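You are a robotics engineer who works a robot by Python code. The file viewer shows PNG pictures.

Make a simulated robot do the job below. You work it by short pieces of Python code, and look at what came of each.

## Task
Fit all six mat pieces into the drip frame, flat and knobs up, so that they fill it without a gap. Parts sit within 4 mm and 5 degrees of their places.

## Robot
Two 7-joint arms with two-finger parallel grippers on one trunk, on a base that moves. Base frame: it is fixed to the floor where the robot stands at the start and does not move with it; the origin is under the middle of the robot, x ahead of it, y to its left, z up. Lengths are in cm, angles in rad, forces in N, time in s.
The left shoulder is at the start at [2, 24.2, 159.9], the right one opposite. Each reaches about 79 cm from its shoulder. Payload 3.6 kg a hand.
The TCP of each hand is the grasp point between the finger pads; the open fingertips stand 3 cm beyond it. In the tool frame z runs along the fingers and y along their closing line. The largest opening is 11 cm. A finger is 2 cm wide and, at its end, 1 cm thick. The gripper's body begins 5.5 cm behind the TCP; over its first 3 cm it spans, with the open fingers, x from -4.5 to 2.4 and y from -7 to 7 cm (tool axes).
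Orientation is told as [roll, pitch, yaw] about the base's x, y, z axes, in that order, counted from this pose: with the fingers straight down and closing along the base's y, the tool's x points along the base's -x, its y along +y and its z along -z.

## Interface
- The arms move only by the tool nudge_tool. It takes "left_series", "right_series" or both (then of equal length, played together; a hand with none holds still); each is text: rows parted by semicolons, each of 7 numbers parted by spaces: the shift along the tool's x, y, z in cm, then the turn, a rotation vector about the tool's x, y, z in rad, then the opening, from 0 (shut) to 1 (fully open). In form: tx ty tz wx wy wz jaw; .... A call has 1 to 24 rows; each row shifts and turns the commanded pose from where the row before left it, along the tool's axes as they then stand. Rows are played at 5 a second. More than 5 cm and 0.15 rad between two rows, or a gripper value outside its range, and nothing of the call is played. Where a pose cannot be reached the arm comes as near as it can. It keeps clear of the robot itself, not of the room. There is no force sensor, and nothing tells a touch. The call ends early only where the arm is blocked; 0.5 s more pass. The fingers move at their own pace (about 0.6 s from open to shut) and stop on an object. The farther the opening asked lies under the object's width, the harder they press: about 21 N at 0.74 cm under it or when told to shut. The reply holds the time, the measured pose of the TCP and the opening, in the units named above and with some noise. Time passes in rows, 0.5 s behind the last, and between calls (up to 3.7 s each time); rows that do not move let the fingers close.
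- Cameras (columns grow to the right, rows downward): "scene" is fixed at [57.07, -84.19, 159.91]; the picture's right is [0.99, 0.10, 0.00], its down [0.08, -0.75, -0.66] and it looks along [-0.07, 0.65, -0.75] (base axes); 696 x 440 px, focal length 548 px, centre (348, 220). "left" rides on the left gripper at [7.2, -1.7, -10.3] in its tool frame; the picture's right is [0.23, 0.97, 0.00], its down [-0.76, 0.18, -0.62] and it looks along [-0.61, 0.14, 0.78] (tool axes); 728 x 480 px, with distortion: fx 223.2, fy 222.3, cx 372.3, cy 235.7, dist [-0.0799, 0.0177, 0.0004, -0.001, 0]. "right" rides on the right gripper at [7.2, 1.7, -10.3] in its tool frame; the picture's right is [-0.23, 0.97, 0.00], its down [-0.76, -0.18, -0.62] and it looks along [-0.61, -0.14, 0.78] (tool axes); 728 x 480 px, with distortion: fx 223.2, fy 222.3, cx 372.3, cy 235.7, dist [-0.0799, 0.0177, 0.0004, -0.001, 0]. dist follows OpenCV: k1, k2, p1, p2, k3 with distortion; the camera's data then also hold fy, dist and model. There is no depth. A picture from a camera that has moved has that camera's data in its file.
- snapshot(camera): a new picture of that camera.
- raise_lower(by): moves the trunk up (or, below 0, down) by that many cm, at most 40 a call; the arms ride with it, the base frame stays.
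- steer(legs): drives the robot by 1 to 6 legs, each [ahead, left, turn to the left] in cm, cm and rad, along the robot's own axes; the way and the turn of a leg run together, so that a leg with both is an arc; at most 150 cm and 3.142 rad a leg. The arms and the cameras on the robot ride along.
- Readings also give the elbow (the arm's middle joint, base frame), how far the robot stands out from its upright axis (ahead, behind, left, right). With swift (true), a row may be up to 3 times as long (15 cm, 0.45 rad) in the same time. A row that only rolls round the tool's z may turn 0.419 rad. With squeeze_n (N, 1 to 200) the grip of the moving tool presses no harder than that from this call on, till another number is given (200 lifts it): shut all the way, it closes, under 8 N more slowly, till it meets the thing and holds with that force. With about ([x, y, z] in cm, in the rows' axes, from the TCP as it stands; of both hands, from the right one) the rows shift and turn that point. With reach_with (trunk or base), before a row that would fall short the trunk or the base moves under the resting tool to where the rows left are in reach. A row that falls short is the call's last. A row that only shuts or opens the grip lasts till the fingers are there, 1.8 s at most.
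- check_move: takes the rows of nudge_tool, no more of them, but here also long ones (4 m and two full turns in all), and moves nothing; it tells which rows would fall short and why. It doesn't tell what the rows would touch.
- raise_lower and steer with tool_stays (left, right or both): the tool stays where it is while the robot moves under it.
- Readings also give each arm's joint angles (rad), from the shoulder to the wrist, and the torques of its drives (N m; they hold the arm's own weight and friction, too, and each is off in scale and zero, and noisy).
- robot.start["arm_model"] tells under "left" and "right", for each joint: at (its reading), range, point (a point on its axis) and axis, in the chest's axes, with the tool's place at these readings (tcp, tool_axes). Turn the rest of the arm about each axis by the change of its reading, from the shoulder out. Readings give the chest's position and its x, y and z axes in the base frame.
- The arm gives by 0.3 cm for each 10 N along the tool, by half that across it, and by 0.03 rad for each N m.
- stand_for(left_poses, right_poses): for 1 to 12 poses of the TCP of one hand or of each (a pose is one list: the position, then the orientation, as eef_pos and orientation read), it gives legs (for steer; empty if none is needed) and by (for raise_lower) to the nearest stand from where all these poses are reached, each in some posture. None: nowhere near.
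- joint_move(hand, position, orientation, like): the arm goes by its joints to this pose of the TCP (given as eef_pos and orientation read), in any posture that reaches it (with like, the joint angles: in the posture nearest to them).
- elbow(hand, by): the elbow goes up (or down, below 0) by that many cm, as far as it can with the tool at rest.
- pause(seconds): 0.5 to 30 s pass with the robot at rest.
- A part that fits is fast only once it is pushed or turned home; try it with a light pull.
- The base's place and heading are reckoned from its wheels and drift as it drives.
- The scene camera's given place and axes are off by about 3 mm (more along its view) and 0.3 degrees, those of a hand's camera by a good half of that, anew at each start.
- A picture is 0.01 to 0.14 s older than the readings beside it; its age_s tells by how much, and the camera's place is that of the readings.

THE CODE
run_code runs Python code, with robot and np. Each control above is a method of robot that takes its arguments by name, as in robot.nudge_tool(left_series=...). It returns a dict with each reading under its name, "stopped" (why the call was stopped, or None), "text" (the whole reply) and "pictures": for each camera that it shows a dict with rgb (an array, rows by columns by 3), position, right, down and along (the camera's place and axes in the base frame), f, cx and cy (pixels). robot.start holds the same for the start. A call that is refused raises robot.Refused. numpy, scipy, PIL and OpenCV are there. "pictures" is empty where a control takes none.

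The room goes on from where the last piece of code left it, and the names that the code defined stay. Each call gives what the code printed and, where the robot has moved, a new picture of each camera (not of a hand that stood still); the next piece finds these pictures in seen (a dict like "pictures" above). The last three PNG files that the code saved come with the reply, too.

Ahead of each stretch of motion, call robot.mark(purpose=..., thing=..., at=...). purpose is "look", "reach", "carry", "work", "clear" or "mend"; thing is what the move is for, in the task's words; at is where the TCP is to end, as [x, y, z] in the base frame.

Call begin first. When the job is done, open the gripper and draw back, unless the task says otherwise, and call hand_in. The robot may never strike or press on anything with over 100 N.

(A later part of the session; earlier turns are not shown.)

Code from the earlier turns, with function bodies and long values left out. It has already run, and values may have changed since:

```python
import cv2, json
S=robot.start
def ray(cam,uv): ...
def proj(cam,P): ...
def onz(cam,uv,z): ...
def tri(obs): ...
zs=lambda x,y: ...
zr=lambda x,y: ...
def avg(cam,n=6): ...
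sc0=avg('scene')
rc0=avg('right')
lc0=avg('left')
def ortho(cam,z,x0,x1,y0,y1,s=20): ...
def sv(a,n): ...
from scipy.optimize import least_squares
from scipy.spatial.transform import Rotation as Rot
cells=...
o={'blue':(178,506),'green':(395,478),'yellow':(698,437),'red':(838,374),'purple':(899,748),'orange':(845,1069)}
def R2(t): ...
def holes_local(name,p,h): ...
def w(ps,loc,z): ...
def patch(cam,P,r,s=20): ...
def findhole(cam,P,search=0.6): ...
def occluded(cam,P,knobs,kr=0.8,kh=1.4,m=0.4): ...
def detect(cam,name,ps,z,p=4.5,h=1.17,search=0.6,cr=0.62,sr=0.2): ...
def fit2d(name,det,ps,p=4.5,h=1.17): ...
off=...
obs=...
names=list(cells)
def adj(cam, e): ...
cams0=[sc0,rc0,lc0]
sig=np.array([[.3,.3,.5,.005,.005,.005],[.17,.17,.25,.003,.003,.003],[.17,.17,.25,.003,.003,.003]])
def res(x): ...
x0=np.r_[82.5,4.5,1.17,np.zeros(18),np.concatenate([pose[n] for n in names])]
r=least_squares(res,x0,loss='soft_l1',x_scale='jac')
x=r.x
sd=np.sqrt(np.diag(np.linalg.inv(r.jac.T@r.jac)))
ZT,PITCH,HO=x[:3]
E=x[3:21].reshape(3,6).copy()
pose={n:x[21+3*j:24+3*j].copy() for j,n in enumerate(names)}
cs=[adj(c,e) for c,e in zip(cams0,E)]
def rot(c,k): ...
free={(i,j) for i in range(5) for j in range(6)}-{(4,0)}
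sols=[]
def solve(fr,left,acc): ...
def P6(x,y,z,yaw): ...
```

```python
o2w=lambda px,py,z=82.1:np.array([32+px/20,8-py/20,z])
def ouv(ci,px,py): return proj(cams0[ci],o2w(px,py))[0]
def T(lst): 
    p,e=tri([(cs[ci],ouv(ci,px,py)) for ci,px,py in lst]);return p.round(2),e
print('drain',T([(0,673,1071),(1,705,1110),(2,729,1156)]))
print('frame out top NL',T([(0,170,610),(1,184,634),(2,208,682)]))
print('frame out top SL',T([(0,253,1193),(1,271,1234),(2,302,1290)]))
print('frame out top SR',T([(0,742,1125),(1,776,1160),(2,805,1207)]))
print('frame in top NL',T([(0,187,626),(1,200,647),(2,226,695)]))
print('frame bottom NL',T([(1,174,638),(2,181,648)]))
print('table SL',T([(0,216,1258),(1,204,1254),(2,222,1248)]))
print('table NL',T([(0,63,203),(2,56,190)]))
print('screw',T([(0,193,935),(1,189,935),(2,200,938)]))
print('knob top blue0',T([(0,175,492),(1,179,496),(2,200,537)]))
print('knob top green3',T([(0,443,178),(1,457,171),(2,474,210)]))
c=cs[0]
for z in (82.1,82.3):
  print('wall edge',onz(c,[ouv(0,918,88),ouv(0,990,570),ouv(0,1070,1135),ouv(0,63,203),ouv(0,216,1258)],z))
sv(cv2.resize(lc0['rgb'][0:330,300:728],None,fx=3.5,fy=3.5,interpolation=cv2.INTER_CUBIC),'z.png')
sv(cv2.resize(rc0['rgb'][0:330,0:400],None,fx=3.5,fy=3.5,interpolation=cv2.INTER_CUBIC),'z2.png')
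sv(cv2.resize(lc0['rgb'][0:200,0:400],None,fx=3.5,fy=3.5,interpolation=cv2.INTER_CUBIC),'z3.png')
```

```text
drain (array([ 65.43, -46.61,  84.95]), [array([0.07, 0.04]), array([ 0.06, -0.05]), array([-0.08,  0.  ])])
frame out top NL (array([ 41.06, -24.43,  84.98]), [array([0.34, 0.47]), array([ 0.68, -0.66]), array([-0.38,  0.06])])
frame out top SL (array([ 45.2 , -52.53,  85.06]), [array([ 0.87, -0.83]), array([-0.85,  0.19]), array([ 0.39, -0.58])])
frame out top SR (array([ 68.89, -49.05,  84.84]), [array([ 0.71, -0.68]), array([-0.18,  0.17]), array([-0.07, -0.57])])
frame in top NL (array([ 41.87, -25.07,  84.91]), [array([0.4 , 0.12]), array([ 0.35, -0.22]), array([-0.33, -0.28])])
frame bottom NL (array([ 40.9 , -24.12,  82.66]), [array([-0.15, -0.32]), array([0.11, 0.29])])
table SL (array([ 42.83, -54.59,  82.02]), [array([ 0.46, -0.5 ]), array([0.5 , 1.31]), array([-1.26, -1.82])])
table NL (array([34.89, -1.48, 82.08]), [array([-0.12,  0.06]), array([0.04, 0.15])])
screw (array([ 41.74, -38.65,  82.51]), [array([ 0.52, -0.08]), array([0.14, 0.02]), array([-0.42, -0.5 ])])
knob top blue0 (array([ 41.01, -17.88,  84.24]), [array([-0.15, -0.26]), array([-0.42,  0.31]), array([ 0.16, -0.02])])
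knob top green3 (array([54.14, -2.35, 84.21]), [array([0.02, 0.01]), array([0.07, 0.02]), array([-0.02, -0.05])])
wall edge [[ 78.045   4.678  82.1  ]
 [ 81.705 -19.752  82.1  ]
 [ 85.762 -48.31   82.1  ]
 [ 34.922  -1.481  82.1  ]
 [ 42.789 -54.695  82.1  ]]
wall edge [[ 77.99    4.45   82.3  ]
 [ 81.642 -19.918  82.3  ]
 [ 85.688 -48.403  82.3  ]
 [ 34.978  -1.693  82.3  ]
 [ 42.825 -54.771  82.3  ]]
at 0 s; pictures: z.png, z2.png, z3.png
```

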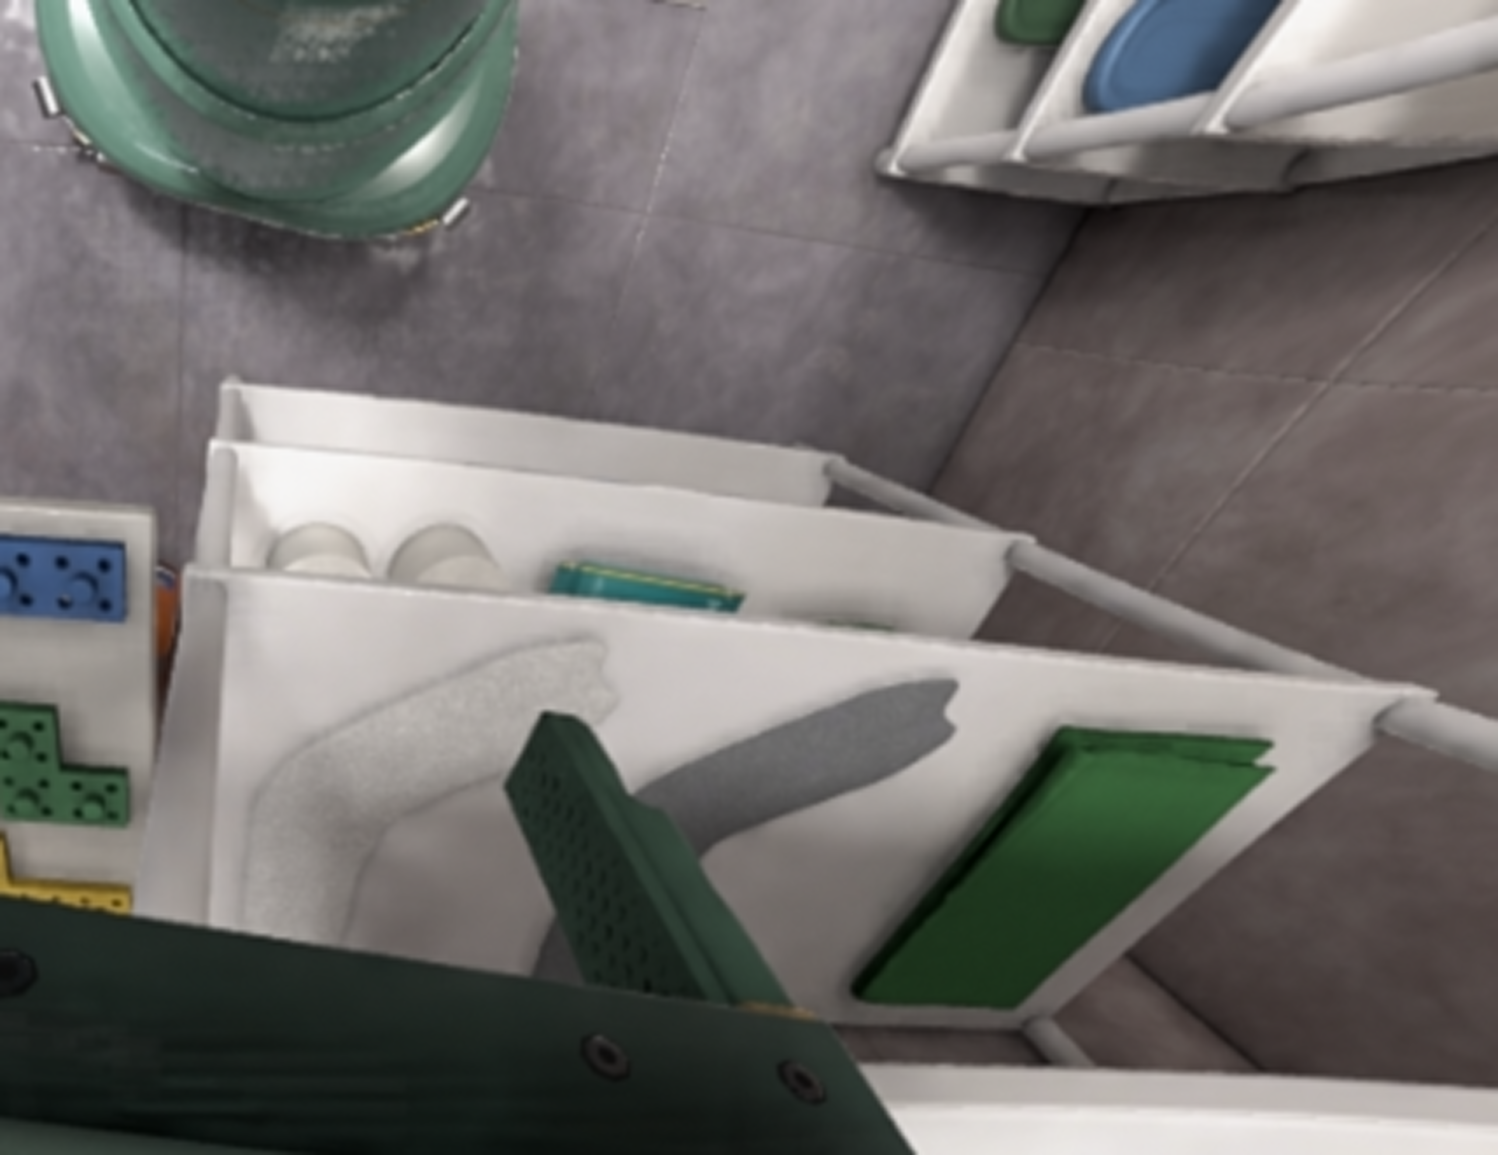

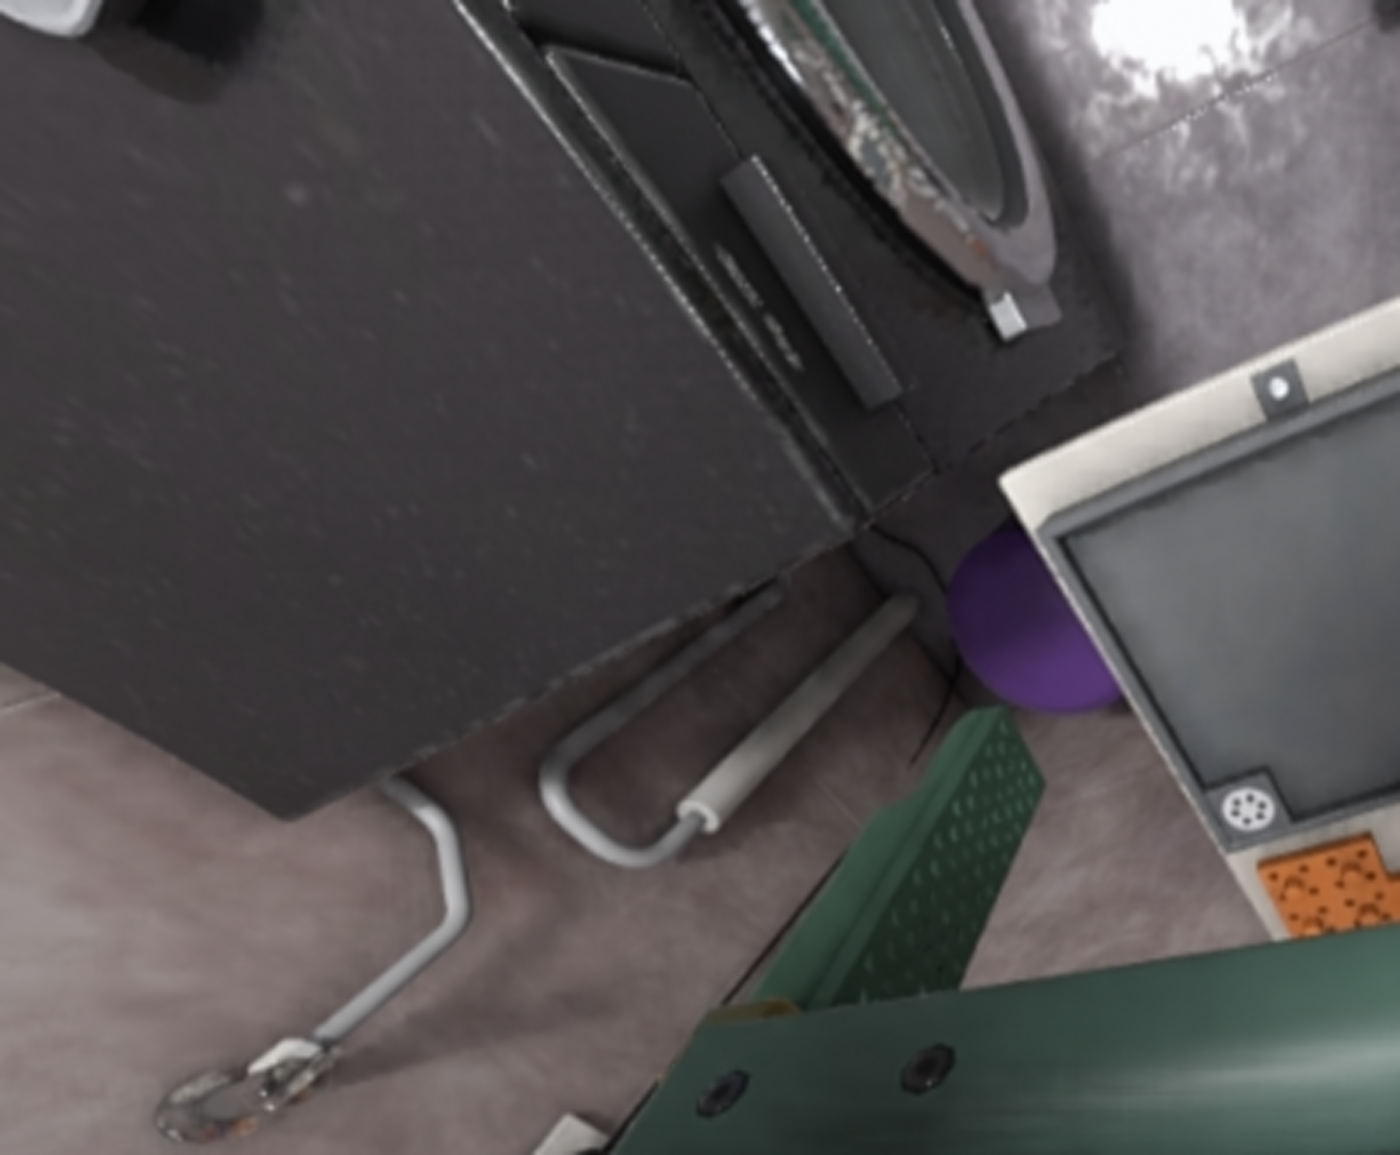

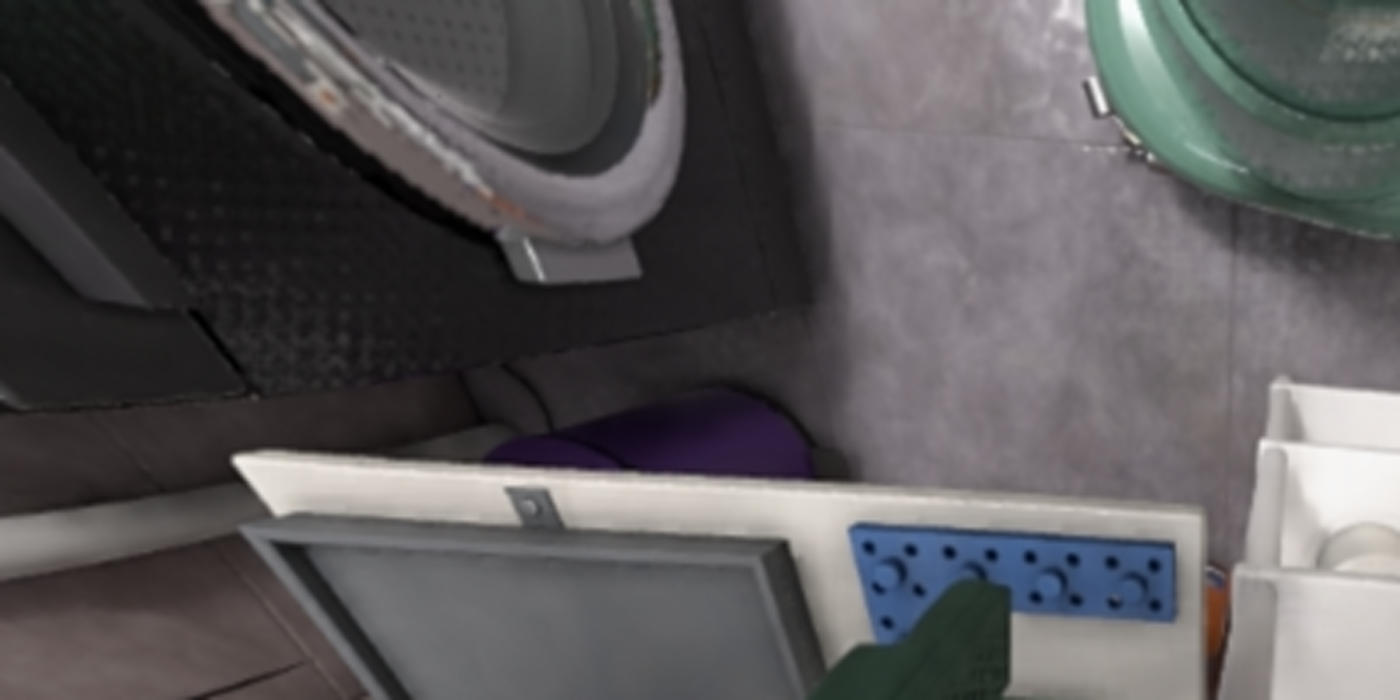

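```python
zl=lambda x,y:np.array([300+x/3.5-.5,y/3.5-.5]); zl3=lambda x,y:np.array([x/3.5-.5,y/3.5-.5]); zs1=lambda x,y:np.array([150+x/5-.5,y/5-.5])
print('washer handle',tri([(cs[1],zl3(1060,320)),(cs[2],zl3(640,277))]))
print('washer foot',tri([(cs[1],zl3(1122,355)),(cs[2],zl3(810,305))]))
print('washer panel',tri([(cs[1],zl3(935,470)),(cs[2],zl3(250,397))]))
print('sock',tri([(cs[0],zs1(815,180)),(cs[2],zl(815+140,681))]))
print('sock2',tri([(cs[0],zs1(893,420)),(cs[2],zl(620,697))]))
print('post floor',onz(cs[2],zl(232,380),0),'shelf corner',onz(cs[2],[zl(185,565),zl(1437,692)],78),onz(cs[2],[zl(185,565),zl(1437,692)],74))
print('purple floor',onz(cs[2],[zl3(720,388),zl3(810,460)],0),'shoe rack',onz(cs[2],zl(880,165),0))
print('base',onz(cs[2],[zl(45,95),zl(455,210),zl(250,215)],8))
for z in (110,115,120): print('top shelf',z,onz(cs[0],[zs1(720,60),(523,10)],z))
AM=S['arm_model']['right']
q0=np.array(AM['at']);RG=np.array(AM['range']);PT=np.array(AM['point']);AX=np.array(AM['axis']);AX/=np.linalg.norm(AX,axis=1,keepdims=True)
TC=np.array(AM['tcp']);TA=np.array(AM['tool_axes']).T
def fk(q,full=False):
    R=np.eye(3);t=np.zeros(3);pts=[];axs=[]
    for i in range(7):
        pts.append(R@PT[i]+t);axs.append(R@AX[i])
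        Ri=Rot.from_rotvec(AX[i]*(q[i]-q0[i])).as_matrix()
        t=t+R@(PT[i]-Ri@PT[i]);R=R@Ri
    return (R@TC+t,R@TA,np.array(pts),np.array(axs))
R0=np.diag([-1.,1,-1])
def Rtool(yaw,pitch=0,roll=0): return Rot.from_euler('xyz',[roll,pitch,yaw]).as_matrix()@R0
def ik(p,R,q,n=60,qref=None):
    q=q.copy()
    for _ in range(n):
        t,Rr,pts,axs=fk(q)
        e=np.r_[(p-t)/30,Rot.from_matrix(R@Rr.T).as_rotvec()]
        J=np.r_[np.cross(axs,t-pts).T/30,axs.T]
        Ji=J.T@np.linalg.inv(J@J.T+1e-3*np.eye(6))
        mid=RG.mean(1);hr=(RG[:,1]-RG[:,0])/2;g=-((q-mid)/hr)**3/hr*0.3;g[6]=0
        dq=Ji@e+(np.eye(7)-np.linalg.pinv(J)@J)@g*(_<n-10)
        dq*=min(1,0.3/np.abs(dq).max());q=np.clip(q+dq,RG[:,0],RG[:,1])
    return q,np.linalg.norm(e),pts
TH=0.146
FR=np.array([47.66,-49.22,TH])
sol=sols[0]
grip={'yellow':((0,1),(0,2),0,-90),'blue':((0,1),(0,2),0,-90),'red':((0,0),(0,2),0,-90),'purple':((-1,1),(0,1),-90,0),'orange':((0,1),(1,1),-90,90),'green':((0,1),(1,2),135,-45)}
PO=[]
for n,(a,b,y0,y1) in grip.items():
    m=(np.array(a)+b)/2;k,of=sol[n]
    PO.append((n+' g',w(pose[n],m*PITCH,86.4)[0],TH+np.radians(y0)))
    PO.append((n+' p',w(FR,(np.array(rot(m,k))+of)*PITCH,87.8)[0],TH+np.radians(y1)))
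def evalstand(bx,by,h,z,pr=True):
    Rb=Rot.from_euler('z',h).as_matrix();c=np.array([bx,by,z]);out=[]
    for n,p,yaw in PO:
        pl=Rb.T@(p-c)
        q,e,pts=ik(pl,Rb.T@Rtool(TH),q0,40)
        q[6]-=yaw-TH
        if pr: print(f'{n:9s}',p.round(1),q.round(2),round(e,3),'elbow',(Rb@pts[3]+c).round(0),'d',np.linalg.norm(pts[5]-pts[1]).round(1))
for st in [(6,-10,1.047,128),(8,-12,0.9,126)]:
    print(st);evalstand(*st)
```

```text
washer handle (array([ 37.127, -60.602,  38.338]), [array([-0.03, -0.03]), array([0.03, 0.04])])
washer foot (array([ 43.779, -64.915,  -1.255]), [array([-0.57, -0.79]), array([0.41, 0.99])])
washer panel (array([ 42.497, -61.913,  73.522]), [array([0.33, 0.34]), array([-0.52, -0.5 ])])
sock (array([33.019, 53.805, 79.447]), [array([ 0.15, -0.24]), array([-0.16, -0.28])])
sock2 (array([40.199, 31.008, 79.625]), [array([-0.34,  0.38]), array([0.18, 0.5 ])])
post floor [[38.985  1.976  0.   ]] shelf corner [[38.655  0.747 78.   ]
 [25.409 92.368 78.   ]] [[ 40.14    0.723  74.   ]
 [ 25.78  100.045  74.   ]]
purple floor [[ 56.857 -79.269   0.   ]
 [ 64.929 -67.049   0.   ]] shoe rack [[-6.799 77.687 -0.   ]]
base [[ 13.029 -25.295   8.   ]
 [ 12.702  24.29    8.   ]
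 [ 19.175   0.136   8.   ]]
top shelf 110 [[ 37.33    9.291 110.   ]
 [ 79.411  14.625 110.   ]]
top shelf 115 [[ 39.271  -0.048 115.   ]
 [ 77.161   4.755 115.   ]]
top shelf 120 [[ 41.213  -9.387 120.   ]
 [ 74.911  -5.115 120.   ]]
(6, -10, 1.047, 128)
yellow g  [65.7 -7.4 86.4] [ 0.44  1.34 -0.98  1.6   1.66 -1.24  1.5 ] 0.0 elbow [ 56. -31. 120.] d 46.0
yellow p  [ 54.3 -48.2  87.8] [-0.    1.83 -1.92  1.71  1.09  0.42  2.67] 0.0 elbow [ 54. -37. 133.] d 43.9
blue g    [ 40.  -11.2  86.4] [ 0.21  1.32 -1.2   2.4   1.02 -1.42  2.51] 0.0 elbow [ 55. -32. 118.] d 27.3
blue p    [ 51.1 -26.   87.8] [ 0.1   1.85 -1.41  2.22  0.77 -0.52  3.63] 0.0 elbow [ 54. -36. 134.] d 31.9
red g     [73.1 -6.5 86.4] [ 0.54  1.19 -0.9   1.23  1.75 -1.38  1.25] 0.0 elbow [ 57. -27. 117.] d 52.4
red p     [ 59.7 -38.4  87.8] [ 0.52  1.92 -1.9   1.78  2.06 -0.26  1.99] 0.0 elbow [ 52. -40. 135.] d 42.3
purple g  [ 73.9 -25.5  86.4] [ 0.23  1.58 -1.12  1.29  2.15 -0.85  2.24] 0.0 elbow [ 56. -34. 126.] d 51.6
purple p  [ 54.3 -32.4  87.8] [ 0.15  1.91 -1.58  2.06  0.79 -0.24  1.81] 0.0 elbow [ 54. -37. 135.] d 35.9
orange g  [ 75.9 -40.9  86.4] [ 0.08  1.56 -1.38  0.87  2.86 -0.86  1.44] 0.099 elbow [ 55. -35. 125.] d 56.9
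orange p  [ 48.6 -40.   87.8] [ 0.6   1.99 -2.2   2.08  0.1  -0.19  0.66] 0.0 elbow [ 50. -41. 136.] d 35.6
green g   [52.9 -9.3 86.4] [ 0.32  1.44 -1.09  2.08  1.34 -1.18 -0.37] 0.0 elbow [ 56. -33. 122.] d 35.5
green p   [ 60.9 -31.4  87.8] [ 0.16  1.87 -1.46  1.85  1.75 -0.31  1.69] 0.0 elbow [ 54. -36. 135.] d 40.8
(8, -12, 0.9, 126)
yellow g  [65.7 -7.4 86.4] [ 0.68  1.11 -1.04  1.57  1.65 -1.53  1.62] 0.0 elbow [ 56. -33. 114.] d 46.5
yellow p  [ 54.3 -48.2  87.8] [-0.19  1.97 -1.51  1.9   1.08  0.16  2.76] 0.0 elbow [ 53. -43. 135.] d 39.7
blue g    [ 40.  -11.2  86.4] [ 0.45  1.11 -1.25  2.38  1.26 -1.72  2.53] 0.0 elbow [ 54. -36. 112.] d 27.8
blue p    [ 51.1 -26.   87.8] [ 0.2   1.75 -1.19  2.3   1.14 -0.88  3.45] 0.0 elbow [ 53. -44. 129.] d 29.9
red g     [73.1 -6.5 86.4] [ 0.77  0.97 -0.96  1.19  1.68 -1.6   1.36] 0.0 elbow [ 56. -29. 113.] d 53.0
red p     [ 59.7 -38.4  87.8] [ 0.2   1.91 -1.39  1.92  1.69 -0.43  2.49] 0.0 elbow [ 51. -45. 134.] d 39.1
purple g  [ 73.9 -25.5  86.4] [ 0.39  1.42 -0.92  1.37  1.87 -1.21  2.56] 0.0 elbow [ 55. -41. 120.] d 50.2
purple p  [ 54.3 -32.4  87.8] [ 0.17  1.88 -1.3   2.17  1.18 -0.57  1.58] 0.0 elbow [ 52. -45. 133.] d 33.2
orange g  [ 75.9 -40.9  86.4] [ 0.25  1.57 -1.12  1.1   2.32 -0.97  1.91] 0.0 elbow [ 54. -43. 124.] d 54.3
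orange p  [ 48.6 -40.   87.8] [ 0.21  1.97 -1.67  2.23  0.51 -0.35  0.4 ] 0.0 elbow [ 50. -46. 135.] d 31.6
green g   [52.9 -9.3 86.4] [ 0.56  1.2  -1.12  2.06  1.47 -1.52 -0.31] 0.0 elbow [ 55. -37. 115.] d 36.1
green p   [ 60.9 -31.4  87.8] [ 0.24  1.81 -1.22  1.95  1.6  -0.69  2.  ] 0.0 elbow [ 52. -45. 131.] d 38.5
at 0 s; pictures: none, as the robot has not moved
```

```python
def track(q,p0,y0,p1,y1,Rb,c,gain):
    n=int(max(np.linalg.norm(p1-p0)/3,abs(y1-y0)/0.2,1))+1;Q=[]
    for s in np.linspace(0,1,n+1)[1:]:
        p=Rb.T@(p0+(p1-p0)*s-c);R=Rb.T@Rtool(y0+(y1-y0)*s)
        for it in range(4):
            t,Rr,pts,axs=fk(q)
            e=np.r_[(p-t)/30,Rot.from_matrix(R@Rr.T).as_rotvec()]
            J=np.r_[np.cross(axs,t-pts).T/30,axs.T];Ji=np.linalg.pinv(J)
            mid=RG.mean(1);hr=(RG[:,1]-RG[:,0])/2;g=-((q-mid)/hr)**3/hr*gain
            q=q+Ji@e+(np.eye(7)-Ji@J)@g*(it<2)
        Q.append(q)
    return q,np.array(Q)
def simstand(bx,by,h,z,gain=0.0,pr=False):
    Rb=Rot.from_euler('z',h).as_matrix();c=np.array([bx,by,z]);q=q0.copy();p=Rb@TC+c;p[2]=100
    q,_,_=ik(Rb.T@(p-c),R0,q0,30);y=h;QQ=[]
    for n,p1,y1 in PO:
        q,Q=track(q,p,y,p1,y1,Rb,c,gain);p,y=p1,y1;QQ.append(Q)
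        if pr: print(f'{n:9s}',q.round(2),(Rb@fk(q)[2][3]+c).round(0))
    QQ=np.vstack(QQ);return QQ.min(0).round(2),QQ.max(0).round(2)
for st in [(6,-10,1.047,122),(6,-10,1.047,116),(6,-12,.95,122),(6,-12,.95,116),(6,-14,1.0,118),(5,-10,.9,118)]:
    print(st,*simstand(*st),'\n                    ',*simstand(*st,gain=.2))
simstand(6,-12,.95,118,0.0,True)
```

```text
(6, -10, 1.047, 122) [ 0.48  1.19 -2.21  1.06  0.93 -1.94 -0.73] [ 1.27  2.48 -1.19  2.59  2.6  -0.13  3.15] 
                     [-1.17  1.19 -2.2   1.06  1.12 -1.93 -0.55] [1.15 2.66 0.17 2.59 3.17 0.78 2.24]
(6, -10, 1.047, 116) [ 0.97  1.2  -2.02  1.17  1.28 -2.08 -0.78] [ 1.53  2.8  -1.27  2.73  2.39 -0.82  3.01] 
                     [ 0.32  1.2  -2.04  1.17  1.1  -2.08 -0.87] [ 1.37  2.61 -0.79  2.73  2.65 -0.32  3.03]
(6, -12, 0.95, 122) [ 0.51  1.11 -2.    1.09  1.06 -1.93 -0.38] [ 1.15  2.19 -1.13  2.53  2.43 -0.35  3.27] 
                     [ 0.14  1.05 -1.96  1.09  0.97 -1.92 -0.32] [ 1.15  2.16 -0.78  2.53  2.49 -0.14  3.31]
(6, -12, 0.95, 116) [ 0.86  1.18 -1.92  1.2   1.4  -2.07 -0.61] [ 1.35  2.53 -1.27  2.66  2.32 -0.89  3.17] 
                     [ 0.22  1.1  -1.87  1.2   1.3  -2.07 -0.65] [ 1.36  2.43 -0.72  2.66  2.48 -0.59  3.16]
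(6, -14, 1.0, 118) [ 0.81  1.18 -2.    1.23  1.26 -2.02 -0.54] [ 1.28  2.47 -1.24  2.63  2.36 -0.68  3.25] 
                     [ 0.22  1.13 -1.94  1.23  1.15 -2.02 -0.48] [ 1.29  2.35 -0.78  2.63  2.52 -0.37  3.28]
(5, -10, 0.9, 118) [ 0.68  1.11 -1.89  1.03  1.34 -2.02 -0.68] [ 1.28  2.35 -1.17  2.59  2.36 -0.75  3.09] 
                     [ 0.17  1.02 -1.85  1.03  1.27 -2.02 -0.7 ] [ 1.29  2.3  -0.66  2.59  2.44 -0.53  3.1 ]
yellow g  [ 1.02  1.31 -1.31  1.68  1.87 -1.57  1.65] [ 56. -34. 113.]
yellow p  [ 0.92  2.36 -1.94  1.97  1.98 -0.75  1.99] [ 37. -52. 129.]
blue g    [ 0.9   1.32 -1.49  2.57  1.51 -1.69  2.61] [ 56. -35. 112.]
blue p    [ 0.86  2.01 -1.57  2.42  1.53 -1.08  3.19] [ 46. -48. 125.]
red g     [ 1.05  1.17 -1.23  1.3   1.91 -1.64  1.41] [ 57. -30. 111.]
red p     [ 0.81  2.15 -1.66  2.    1.91 -0.86  2.38] [ 43. -49. 128.]
purple g  [ 0.82  1.62 -1.28  1.45  2.04 -1.32  2.56] [ 53. -41. 118.]
purple p  [ 0.83  2.14 -1.64  2.27  1.64 -0.91  1.23] [ 43. -49. 128.]
orange g  [ 0.76  1.75 -1.49  1.17  2.35 -1.16  1.97] [ 51. -44. 120.]
orange p  [ 1.06  2.43 -1.96  2.33  1.57 -0.91 -0.6 ] [ 34. -53. 128.]
green g   [ 1.13  1.42 -1.56  2.19  1.7  -1.51 -0.3 ] [ 55. -37. 115.]
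green p   [ 1.04  2.02 -1.65  2.03  1.83 -1.13  1.92] [ 45. -49. 123.]
at 0 s; pictures: none, as the robot has not moved
```

```python
grip={'yellow':((0,1),(0,2),0,-90),'red':((0,0),(0,2),0,-90),'orange':((0,1),(1,1),-90,90),'blue':((0,1),(0,2),180,90),'green':((0,1),(1,2),135,-45),'purple':((-1,1),(0,1),-90,0)}
PO=[]
for n,(a,b,y0,y1) in grip.items():
    m=(np.array(a)+b)/2;k,of=sol[n]
    for tag,p,y in ((' g',w(pose[n],m*PITCH,86.4)[0],y0),(' p',w(FR,(np.array(rot(m,k))+of)*PITCH,87.8)[0],y1)):
        h=p.copy();h[2]=92
        PO+=[(n+tag+'h',h,TH+np.radians(y)),(n+tag,p,TH+np.radians(y)),(n+tag+'h',h,TH+np.radians(y))]
for st in [(4,-13,.9,122),(5,-14,.9,122),(4,-13,.9,120),(5,-15,.92,121),(5,-13,.92,124)]:
    print(st,*simstand(*st),'\n                    ',*simstand(*st,gain=.2))
simstand(5,-14,.9,122,0.0,True)
```

```text
(4, -13, 0.9, 122) [ 0.75  0.94 -2.02  0.93  1.42 -1.94 -0.67] [ 1.17  2.3  -1.14  2.57  2.31 -0.7   2.58] 
                     [ 0.22  0.88 -1.85  0.93  1.36 -1.93 -0.7 ] [ 1.16  2.25 -0.61  2.57  2.32 -0.56  2.63]
(5, -14, 0.9, 122) [ 0.76  0.94 -2.02  1.03  1.43 -1.94 -0.61] [ 1.17  2.3  -1.15  2.6   2.27 -0.69  2.64] 
                     [ 0.24  0.87 -1.84  1.03  1.33 -1.97 -0.64] [ 1.17  2.25 -0.63  2.6   2.3  -0.53  2.68]
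(4, -13, 0.9, 120) [ 0.87  0.97 -2.01  0.98  1.49 -1.98 -0.65] [ 1.31  2.38 -1.18  2.61  2.29 -0.85  2.61] 
                     [ 0.24  0.91 -1.84  0.98  1.48 -1.98 -0.66] [ 1.23  2.33 -0.57  2.61  2.32 -0.68  2.66]
(5, -15, 0.92, 121) [ 0.82  0.96 -2.04  1.07  1.47 -1.96 -0.58] [ 1.24  2.35 -1.17  2.62  2.26 -0.76  2.67] 
                     [ 0.26  0.89 -1.85  1.07  1.36 -2.   -0.6 ] [ 1.2   2.29 -0.62  2.62  2.31 -0.58  2.7 ]
(5, -13, 0.92, 124) [ 0.64  0.97 -2.07  0.97  1.3  -1.89 -0.63] [ 1.1   2.27 -1.12  2.58  2.36 -0.52  2.57] 
                     [ 0.19  0.91 -1.9   0.97  1.17 -1.88 -0.68] [ 1.1   2.21 -0.66  2.58  2.36 -0.4   2.6 ]
yellow gh [ 1.06  1.16 -1.23  1.57  1.9  -1.72  1.67] [ 55. -34. 116.]
yellow g  [ 0.96  1.1  -1.25  1.48  1.79 -1.57  1.58] [ 55. -33. 113.]
yellow gh [ 1.06  1.16 -1.23  1.57  1.9  -1.72  1.67] [ 55. -34. 116.]
yellow ph [ 0.87  2.27 -1.81  2.    1.94 -0.8   2.13] [ 37. -55. 133.]
yellow p  [ 0.91  2.16 -1.93  1.93  1.84 -0.69  2.15] [ 39. -54. 131.]
yellow ph [ 0.88  2.27 -1.81  2.    1.94 -0.8   2.13] [ 36. -55. 133.]
red gh    [ 1.09  1.   -1.15  1.15  1.89 -1.78  1.42] [ 55. -29. 114.]
red g     [ 1.01  0.94 -1.15  1.04  1.8  -1.63  1.31] [ 55. -28. 112.]
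red gh    [ 1.09  1.   -1.15  1.15  1.89 -1.78  1.42] [ 55. -29. 114.]
red ph    [ 0.77  2.04 -1.52  1.98  1.91 -0.96  2.49] [ 43. -52. 131.]
red p     [ 0.76  1.95 -1.61  1.92  1.81 -0.85  2.5 ] [ 45. -51. 128.]
red ph    [ 0.77  2.04 -1.52  1.98  1.91 -0.96  2.49] [ 43. -52. 130.]
orange gh [ 0.85  1.66 -1.37  1.14  2.24 -1.34  2.12] [ 50. -47. 122.]
orange g  [ 0.79  1.56 -1.46  1.03  2.27 -1.18  2.01] [ 51. -45. 120.]
orange gh [ 0.86  1.66 -1.38  1.14  2.24 -1.34  2.12] [ 50. -47. 122.]
orange ph [ 1.07  2.3  -1.86  2.34  1.59 -1.01 -0.46] [ 34. -56. 130.]
orange p  [ 1.13  2.2  -2.02  2.27  1.43 -0.92 -0.4 ] [ 37. -56. 128.]
orange ph [ 1.07  2.3  -1.86  2.34  1.59 -1.01 -0.46] [ 34. -56. 130.]
blue gh   [ 1.13  1.22 -1.6   2.5   1.65 -1.72 -0.55] [ 55. -36. 116.]
blue g    [ 0.99  1.17 -1.65  2.39  1.43 -1.6  -0.61] [ 54. -35. 114.]
blue gh   [ 1.13  1.22 -1.59  2.5   1.65 -1.72 -0.55] [ 55. -36. 116.]
blue ph   [ 1.07  1.86 -1.63  2.36  1.63 -1.29  0.11] [ 46. -51. 125.]
blue p    [ 1.04  1.78 -1.73  2.29  1.47 -1.17  0.13] [ 47. -49. 123.]
blue ph   [ 1.08  1.86 -1.63  2.36  1.63 -1.3   0.11] [ 46. -51. 125.]
green gh  [ 1.17  1.29 -1.49  2.1   1.8  -1.62 -0.29] [ 55. -37. 118.]
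green g   [ 1.05  1.24 -1.54  2.01  1.64 -1.47 -0.35] [ 55. -36. 116.]
green gh  [ 1.17  1.29 -1.49  2.1   1.8  -1.62 -0.29] [ 55. -37. 118.]
green ph  [ 1.07  1.88 -1.59  1.99  1.85 -1.25  2.  ] [ 45. -51. 125.]
green p   [ 1.05  1.81 -1.69  1.93  1.75 -1.1   1.99] [ 47. -50. 124.]
green ph  [ 1.07  1.88 -1.59  1.99  1.85 -1.25  2.01] [ 45. -51. 125.]
purple gh [ 1.12  1.49 -1.44  1.38  2.03 -1.48  2.64] [ 52. -43. 120.]
purple g  [ 1.03  1.41 -1.49  1.28  1.99 -1.3   2.54] [ 53. -41. 118.]
purple gh [ 1.12  1.49 -1.44  1.38  2.03 -1.48  2.64] [ 52. -43. 120.]
purple ph [ 1.06  2.02 -1.67  2.24  1.7  -1.17  1.34] [ 42. -53. 127.]
purple p  [ 1.05  1.92 -1.79  2.17  1.56 -1.05  1.36] [ 44. -52. 125.]
purple ph [ 1.07  2.02 -1.67  2.24  1.7  -1.17  1.34] [ 42. -53. 127.]
at 0 s; pictures: none, as the robot has not moved
```

```python
print(*simstand(6,-15,.82,122),'\n',*simstand(6,-15,.82,122,gain=.2))
LOG=[]
def show(r,keys=('stopped','time_s','right_eef_pos','right_orientation','right_finger_gap','right_joint angles','right_elbow','chest position','robot x, y, heading','left_eef_pos')):
    global last
    last=r
    for k in keys:
        if k in r: print(k,r[k],end=' | ')
    print()
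robot.mark(purpose='reach',thing='yellow mat piece',at=[65.7,-7.4,86.4])
r=robot.raise_lower(by=-20);show(r)
if not r['stopped']:
    r=robot.steer(legs=[[-0.5,-16.6,0.82]]);show(r);print(r['text'])
```

```text
[ 0.77  0.77 -1.87  0.95  1.39 -1.95 -0.6 ] [ 1.18  2.19 -1.16  2.57  2.13 -0.77  2.71] 
 [ 0.4   0.73 -1.71  0.95  1.31 -2.12 -0.62] [ 1.18  2.18 -0.82  2.57  2.15 -0.64  2.76]
stopped None | time_s 3.0 | right_eef_pos [42.7, -37.76, 96.13] | right_orientation [0.0, -0.001, -0.001] | right_finger_gap 11.01 | right_joint angles [0.681, 0.909, -1.021, 1.442, 1.529, -1.539, 0.901] | right_elbow [16.96, -47.45, 124.46] | chest position [0.81, -0.01, 140.16] | robot x, y, heading [-0.52, 0.3, 0.002] | left_eef_pos [28.35, 2.65, 95.25] | 
stopped None | time_s 5.4 | right_eef_pos [62.65, -10.0, 95.91] | right_orientation [0.0, 0.002, 0.807] | right_finger_gap 11.01 | right_joint angles [0.681, 0.908, -1.021, 1.44, 1.529, -1.539, 0.901] | right_elbow [51.63, -35.08, 124.02] | chest position [6.48, -14.19, 140.07] | robot x, y, heading [5.92, -14.85, 0.809] | left_eef_pos [23.58, 7.53, 95.2] | 
time_s: 5.4
left_eef_pos: [23.58, 7.53, 95.2]
left_orientation: [-0.001, 0.004, 0.81]
left_finger_gap: 11.03
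left_joint angles: [0.054, -0.059, -0.677, 1.787, 0.845, -2.346, 1.545]
left_joint torques: [5.69, -3.81, -0.22, 4.14, 0.06, -0.03, 0.02]
left_elbow: [-4.75, 3.88, 108.96]
right_eef_pos: [62.65, -10.0, 95.91]
right_orientation: [0.0, 0.002, 0.807]
right_finger_gap: 11.01
right_joint angles: [0.681, 0.908, -1.021, 1.44, 1.529, -1.539, 0.901]
right_joint torques: [9.92, 7.2, 4.64, 3.26, 0.08, -0.2, 0.12]
right_elbow: [51.63, -35.08, 124.02]
trunk travel left (down, up): [-51.4, 24.9]
robot x, y, heading: [5.92, -14.85, 0.809]
stands out: [48.7, 30.3, 30.2, 54.6]
chest position: [6.48, -14.19, 140.07]
chest axes: [[0.6908, 0.7226, -0.0241], [-0.7228, 0.6911, 0.0007], [0.0171, 0.017, 0.9997]]
at 5 s; pictures: scene, right, left
```

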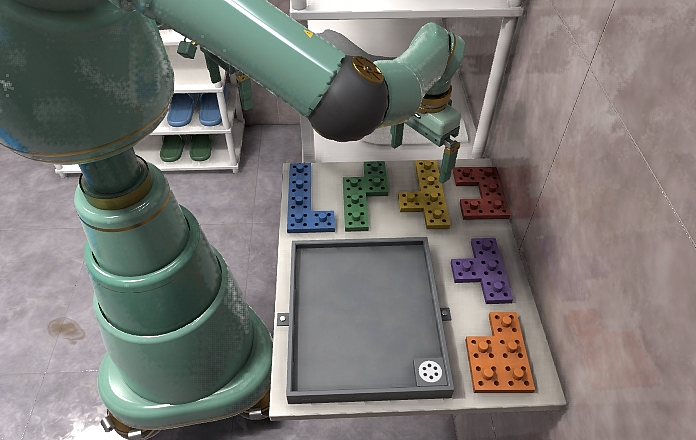

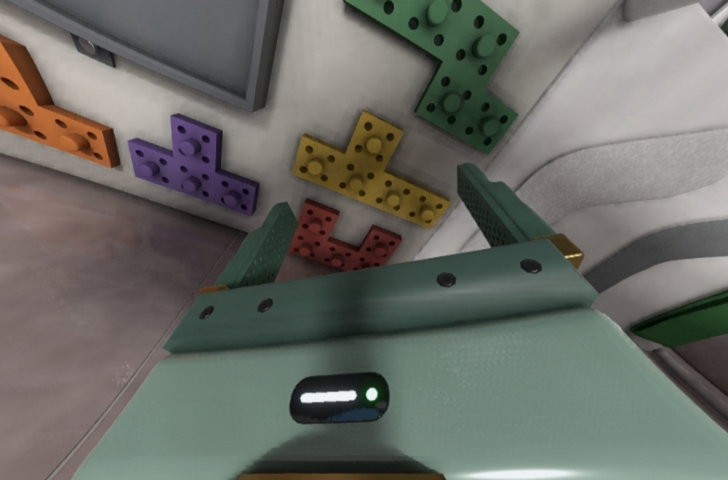

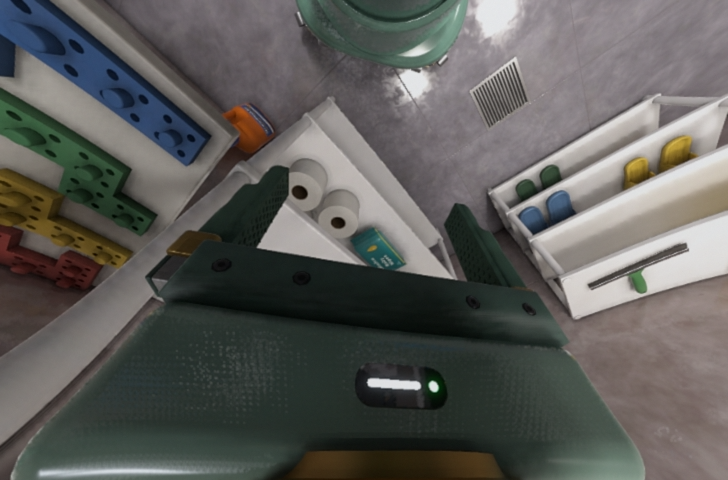

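```python
v1=avg('right');print({k:v1[k] for k in ('position','right','down','along','age_s')})
c=adj(v1,E[1])
for n in ['yellow','green','purple','red']:
    ps=pose[n].copy()
    for it in range(2):
        d=detect(c,n,ps,ZT,PITCH,HO,search=0.8)
        if len(d)<2: break
        ps,e=fit2d(n,d,ps,PITCH,HO)
    if len(d)>=2: print(n,ps,ps-pose[n],len(d),e.round(2))
sv(ortho(c,ZT,45,85,-45,5,25),'o1.png')
print(robot.snapshot(camera='right').keys())
r=robot.raise_lower(by=-18,tool_stays='right');show(r);print(r['text'])
```

```text
{'position': array([ 56.43, -14.22, 106.37]), 'right': array([-0.548,  0.836,  0.   ]), 'down': array([0.655, 0.429, 0.621]), 'along': array([ 0.519,  0.341, -0.784]), 'age_s': 0.017}
yellow [ 66.828 -14.235   0.142] [ 0.102 -0.132 -0.004] 15 [0.01 0.03 0.03 0.02 0.01 0.02 0.01 0.01 0.02 0.02 0.   0.03 0.03 0.01 0.02]
green [ 51.71  -16.381   0.141] [ 0.059 -0.064 -0.005] 11 [0.02 0.01 0.02 0.02 0.03 0.01 0.01 0.01 0.02 0.03 0.03]
purple [ 76.854 -29.751   0.145] [ 0.052 -0.146 -0.005] 12 [0.02 0.02 0.02 0.01 0.01 0.01 0.01 0.02 0.01 0.01 0.01 0.02]
red [ 73.804 -11.093   0.122] [ 0.134 -0.154 -0.005] 13 [0.02 0.01 0.01 0.   0.04 0.01 0.03 0.01 0.03 0.08 0.04 0.03 0.01]
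dict_keys(['stopped', 'text', 'taken', 'pictures'])
stopped None | time_s 8.6 | right_eef_pos [62.77, -9.9, 95.99] | right_orientation [0.0, 0.0, 0.807] | right_finger_gap 11.01 | right_joint angles [1.0, 1.201, -0.955, 1.913, 1.983, -1.969, 1.278] | right_elbow [56.08, -38.38, 114.56] | chest position [8.89, -11.7, 122.13] | robot x, y, heading [5.92, -14.85, 0.809] | left_eef_pos [23.53, 7.63, 77.26] | 
time_s: 8.6
left_eef_pos: [23.53, 7.63, 77.26]
left_orientation: [-0.001, 0.002, 0.81]
left_finger_gap: 11.03
left_joint angles: [0.047, -0.052, -0.702, 1.885, 0.798, -2.37, 1.562]
left_joint torques: [4.32, -3.46, -0.95, 4.01, 0.02, 0.11, -0.01]
left_elbow: [-4.66, 4.18, 90.61]
right_eef_pos: [62.77, -9.9, 95.99]
right_orientation: [0.0, 0.0, 0.807]
right_finger_gap: 11.01
right_joint angles: [1.0, 1.201, -0.955, 1.913, 1.983, -1.969, 1.278]
right_joint torques: [8.71, 5.46, 5.28, 1.6, 0.01, -0.19, 0.06]
right_elbow: [56.08, -38.38, 114.56]
trunk travel left (down, up): [-33.4, 42.9]
robot x, y, heading: [5.92, -14.85, 0.809]
stands out: [48.1, 30.3, 30.3, 59.7]
chest position: [8.89, -11.7, 122.13]
chest axes: [[0.6861, 0.7177, -0.1191], [-0.7228, 0.6911, 0.0003], [0.0825, 0.0859, 0.9929]]
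at 9 s; pictures: scene, left, o1.png
```

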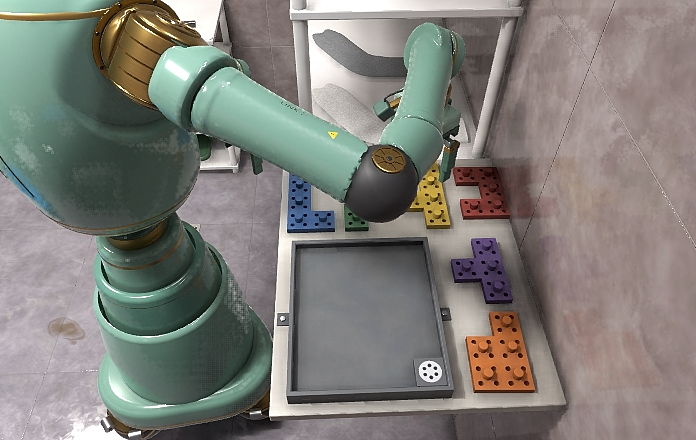

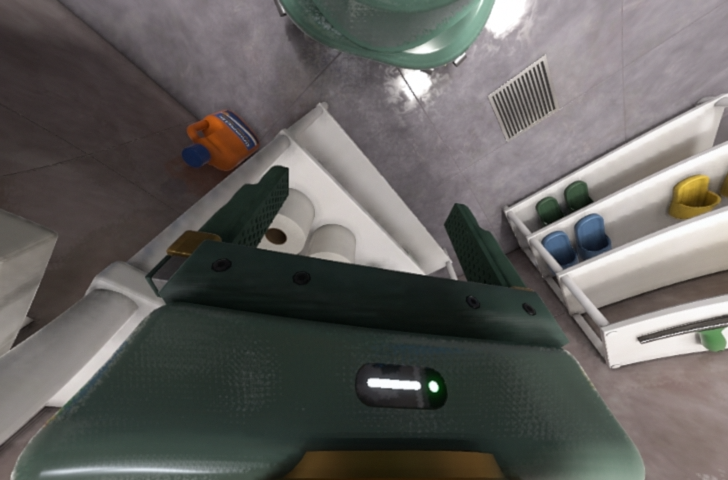

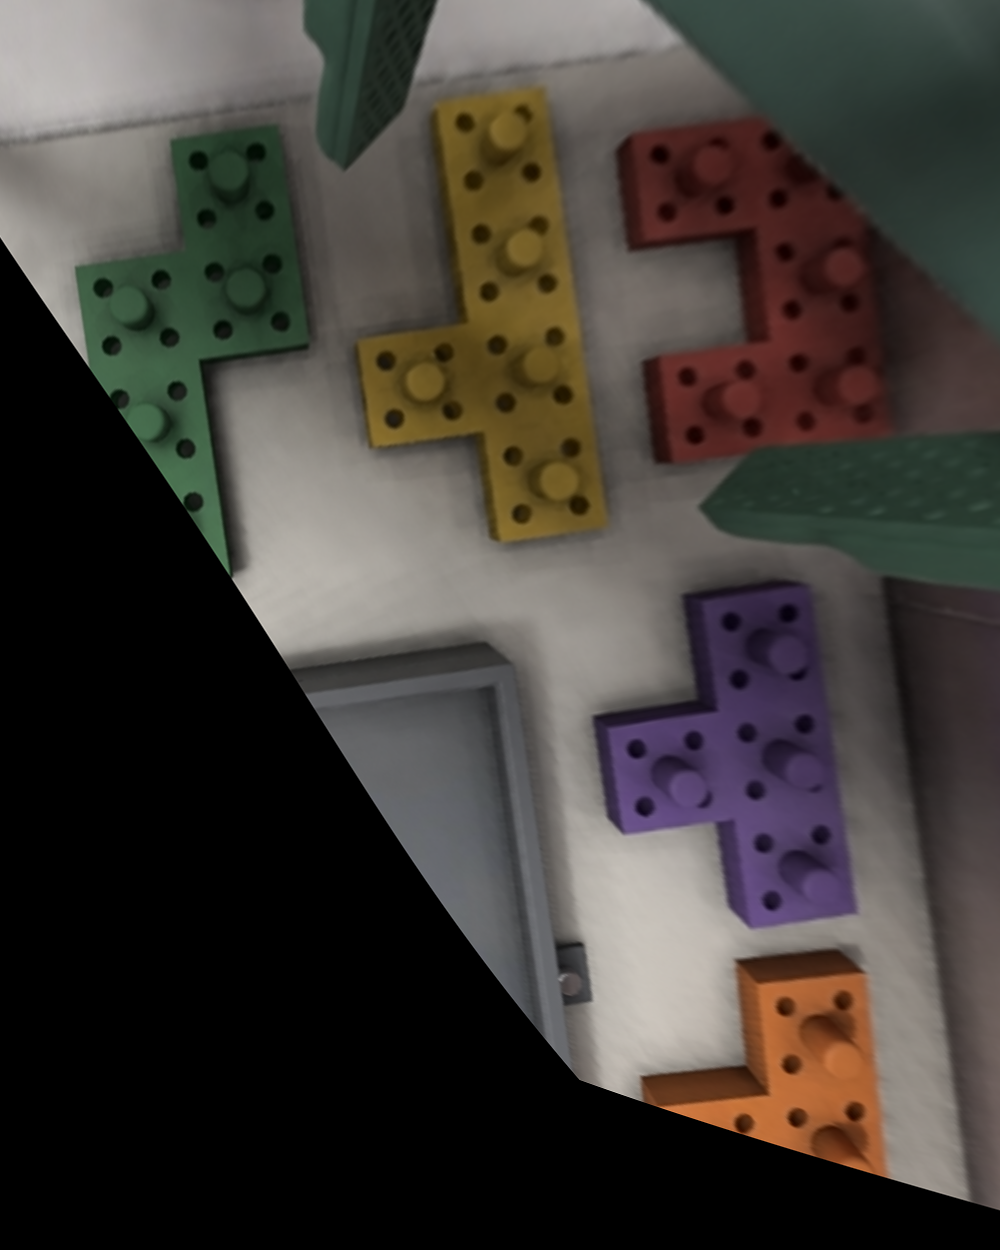

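```python
from scipy.interpolate import PchipInterpolator
def cur(r=None):
    r=r or last
    return np.array(r['right_eef_pos'],float),Rot.from_euler('xyz',r['right_orientation']).as_matrix()@R0
def yaw_of(R): 
    M=R@R0;return np.arctan2(M[1,0],M[0,0])
YAW=[0.807];JAW=[1.0]
def rows_from(poses,p,R):
    out=[]
    for p1,R1,j in poses:
        d=R.T@(p1-p);wv=Rot.from_matrix(R.T@R1).as_rotvec()
        out.append(' '.join(f'{v:.4f}' for v in (*d,*wv,j)));p,R=p1,R1
    return out
def plan(wps,vmax=4.2,wmax=0.146,nmin=2,ease=True):
    # wps: [x,y,z,yaw,roll,pitch,jaw] ; smooth path through them, from the present pose
    p,R=cur();o=last['right_orientation']
    y=o[2]+2*np.pi*np.round((YAW[0]-o[2])/(2*np.pi))
    W=np.array([[*p,y,o[0],o[1],JAW[0]]]+[list(a) for a in wps],float)
    cost=lambda D:np.maximum(np.linalg.norm(D[:,:3],axis=1)/vmax,np.linalg.norm(D[:,3:6],axis=1)/wmax)
    s=np.r_[0,np.cumsum(np.maximum(cost(np.diff(W,axis=0)),1e-3))]
    f=PchipInterpolator(s,W) if len(W)>2 else (lambda t:W[0]+np.outer(t/s[-1],W[1]-W[0]))
    ss=np.linspace(0,s[-1],600);D=f(ss);L=np.r_[0,np.cumsum(cost(np.diff(D,axis=0))+1e-9)]
    n=max(nmin,int(np.ceil(L[-1])))
    while True:
        st=np.ones(n)
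        if ease and n>=3: st[0]=.6;st[-1]=.45
        if L[-1]/st.sum()<=1: break
        n+=1
    X=f(np.interp(np.cumsum(st)/st.sum()*L[-1],L,ss))
    return X
def play(X,check=False,**kw):
    p,R=cur()
    rows=rows_from([(x[:3],Rtool(x[3],x[5],x[4]),float(np.clip(x[6],0,1))) for x in X],p,R)
    if check:
        print(len(rows),'rows',robot.check_move(right_series=';'.join(rows[:24]))['text']);return
    for i in range(0,len(rows),24):
        r=robot.nudge_tool(right_series=';'.join(rows[i:i+24]),**kw);show(r)
        if r['stopped']: print(r['text']);break
    YAW[0]=X[-1][3];JAW[0]=float(X[-1][6]);LOG.append(r)
    return r
def gpose(n,ps,a,b):
    m=(np.array(a)+b)/2*PITCH;return w(ps,m,0)[0][:2]
pose_now={n:pose[n]+[0.1,-0.13,-0.0045] for n in names}
g=gpose('yellow',pose_now['yellow'],(0,1),(0,2));print(g)
X=plan([[*g,89.3,pose_now['yellow'][2],0,0,0.68]]);print(X);play(X,check=True)
r=play(X)
```

```text
[65.876 -7.568]
[[63.139 -9.623 95.195  0.728  0.     0.     0.962]
 [63.754 -9.161 93.87   0.596  0.     0.     0.899]
 [64.369 -8.699 92.546  0.464  0.     0.     0.835]
 [64.984 -8.238 91.221  0.333  0.     0.     0.772]
 [65.6   -7.776 89.896  0.201  0.     0.     0.709]
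 [65.876 -7.568 89.3    0.141  0.     0.     0.68 ]]
6 rows every row is in reach
stopped None | time_s 10.2 | right_eef_pos [65.77, -7.62, 89.29] | right_orientation [0.002, 0.001, 0.142] | right_finger_gap 7.5 | right_joint angles [0.96, 1.058, -1.016, 1.658, 1.796, -1.81, 1.749] | right_elbow [56.19, -34.94, 111.4] | chest position [8.86, -11.72, 122.14] | robot x, y, heading [5.92, -14.85, 0.809] | left_eef_pos [23.51, 7.61, 77.22] |
at 10 s; pictures: scene, right
```

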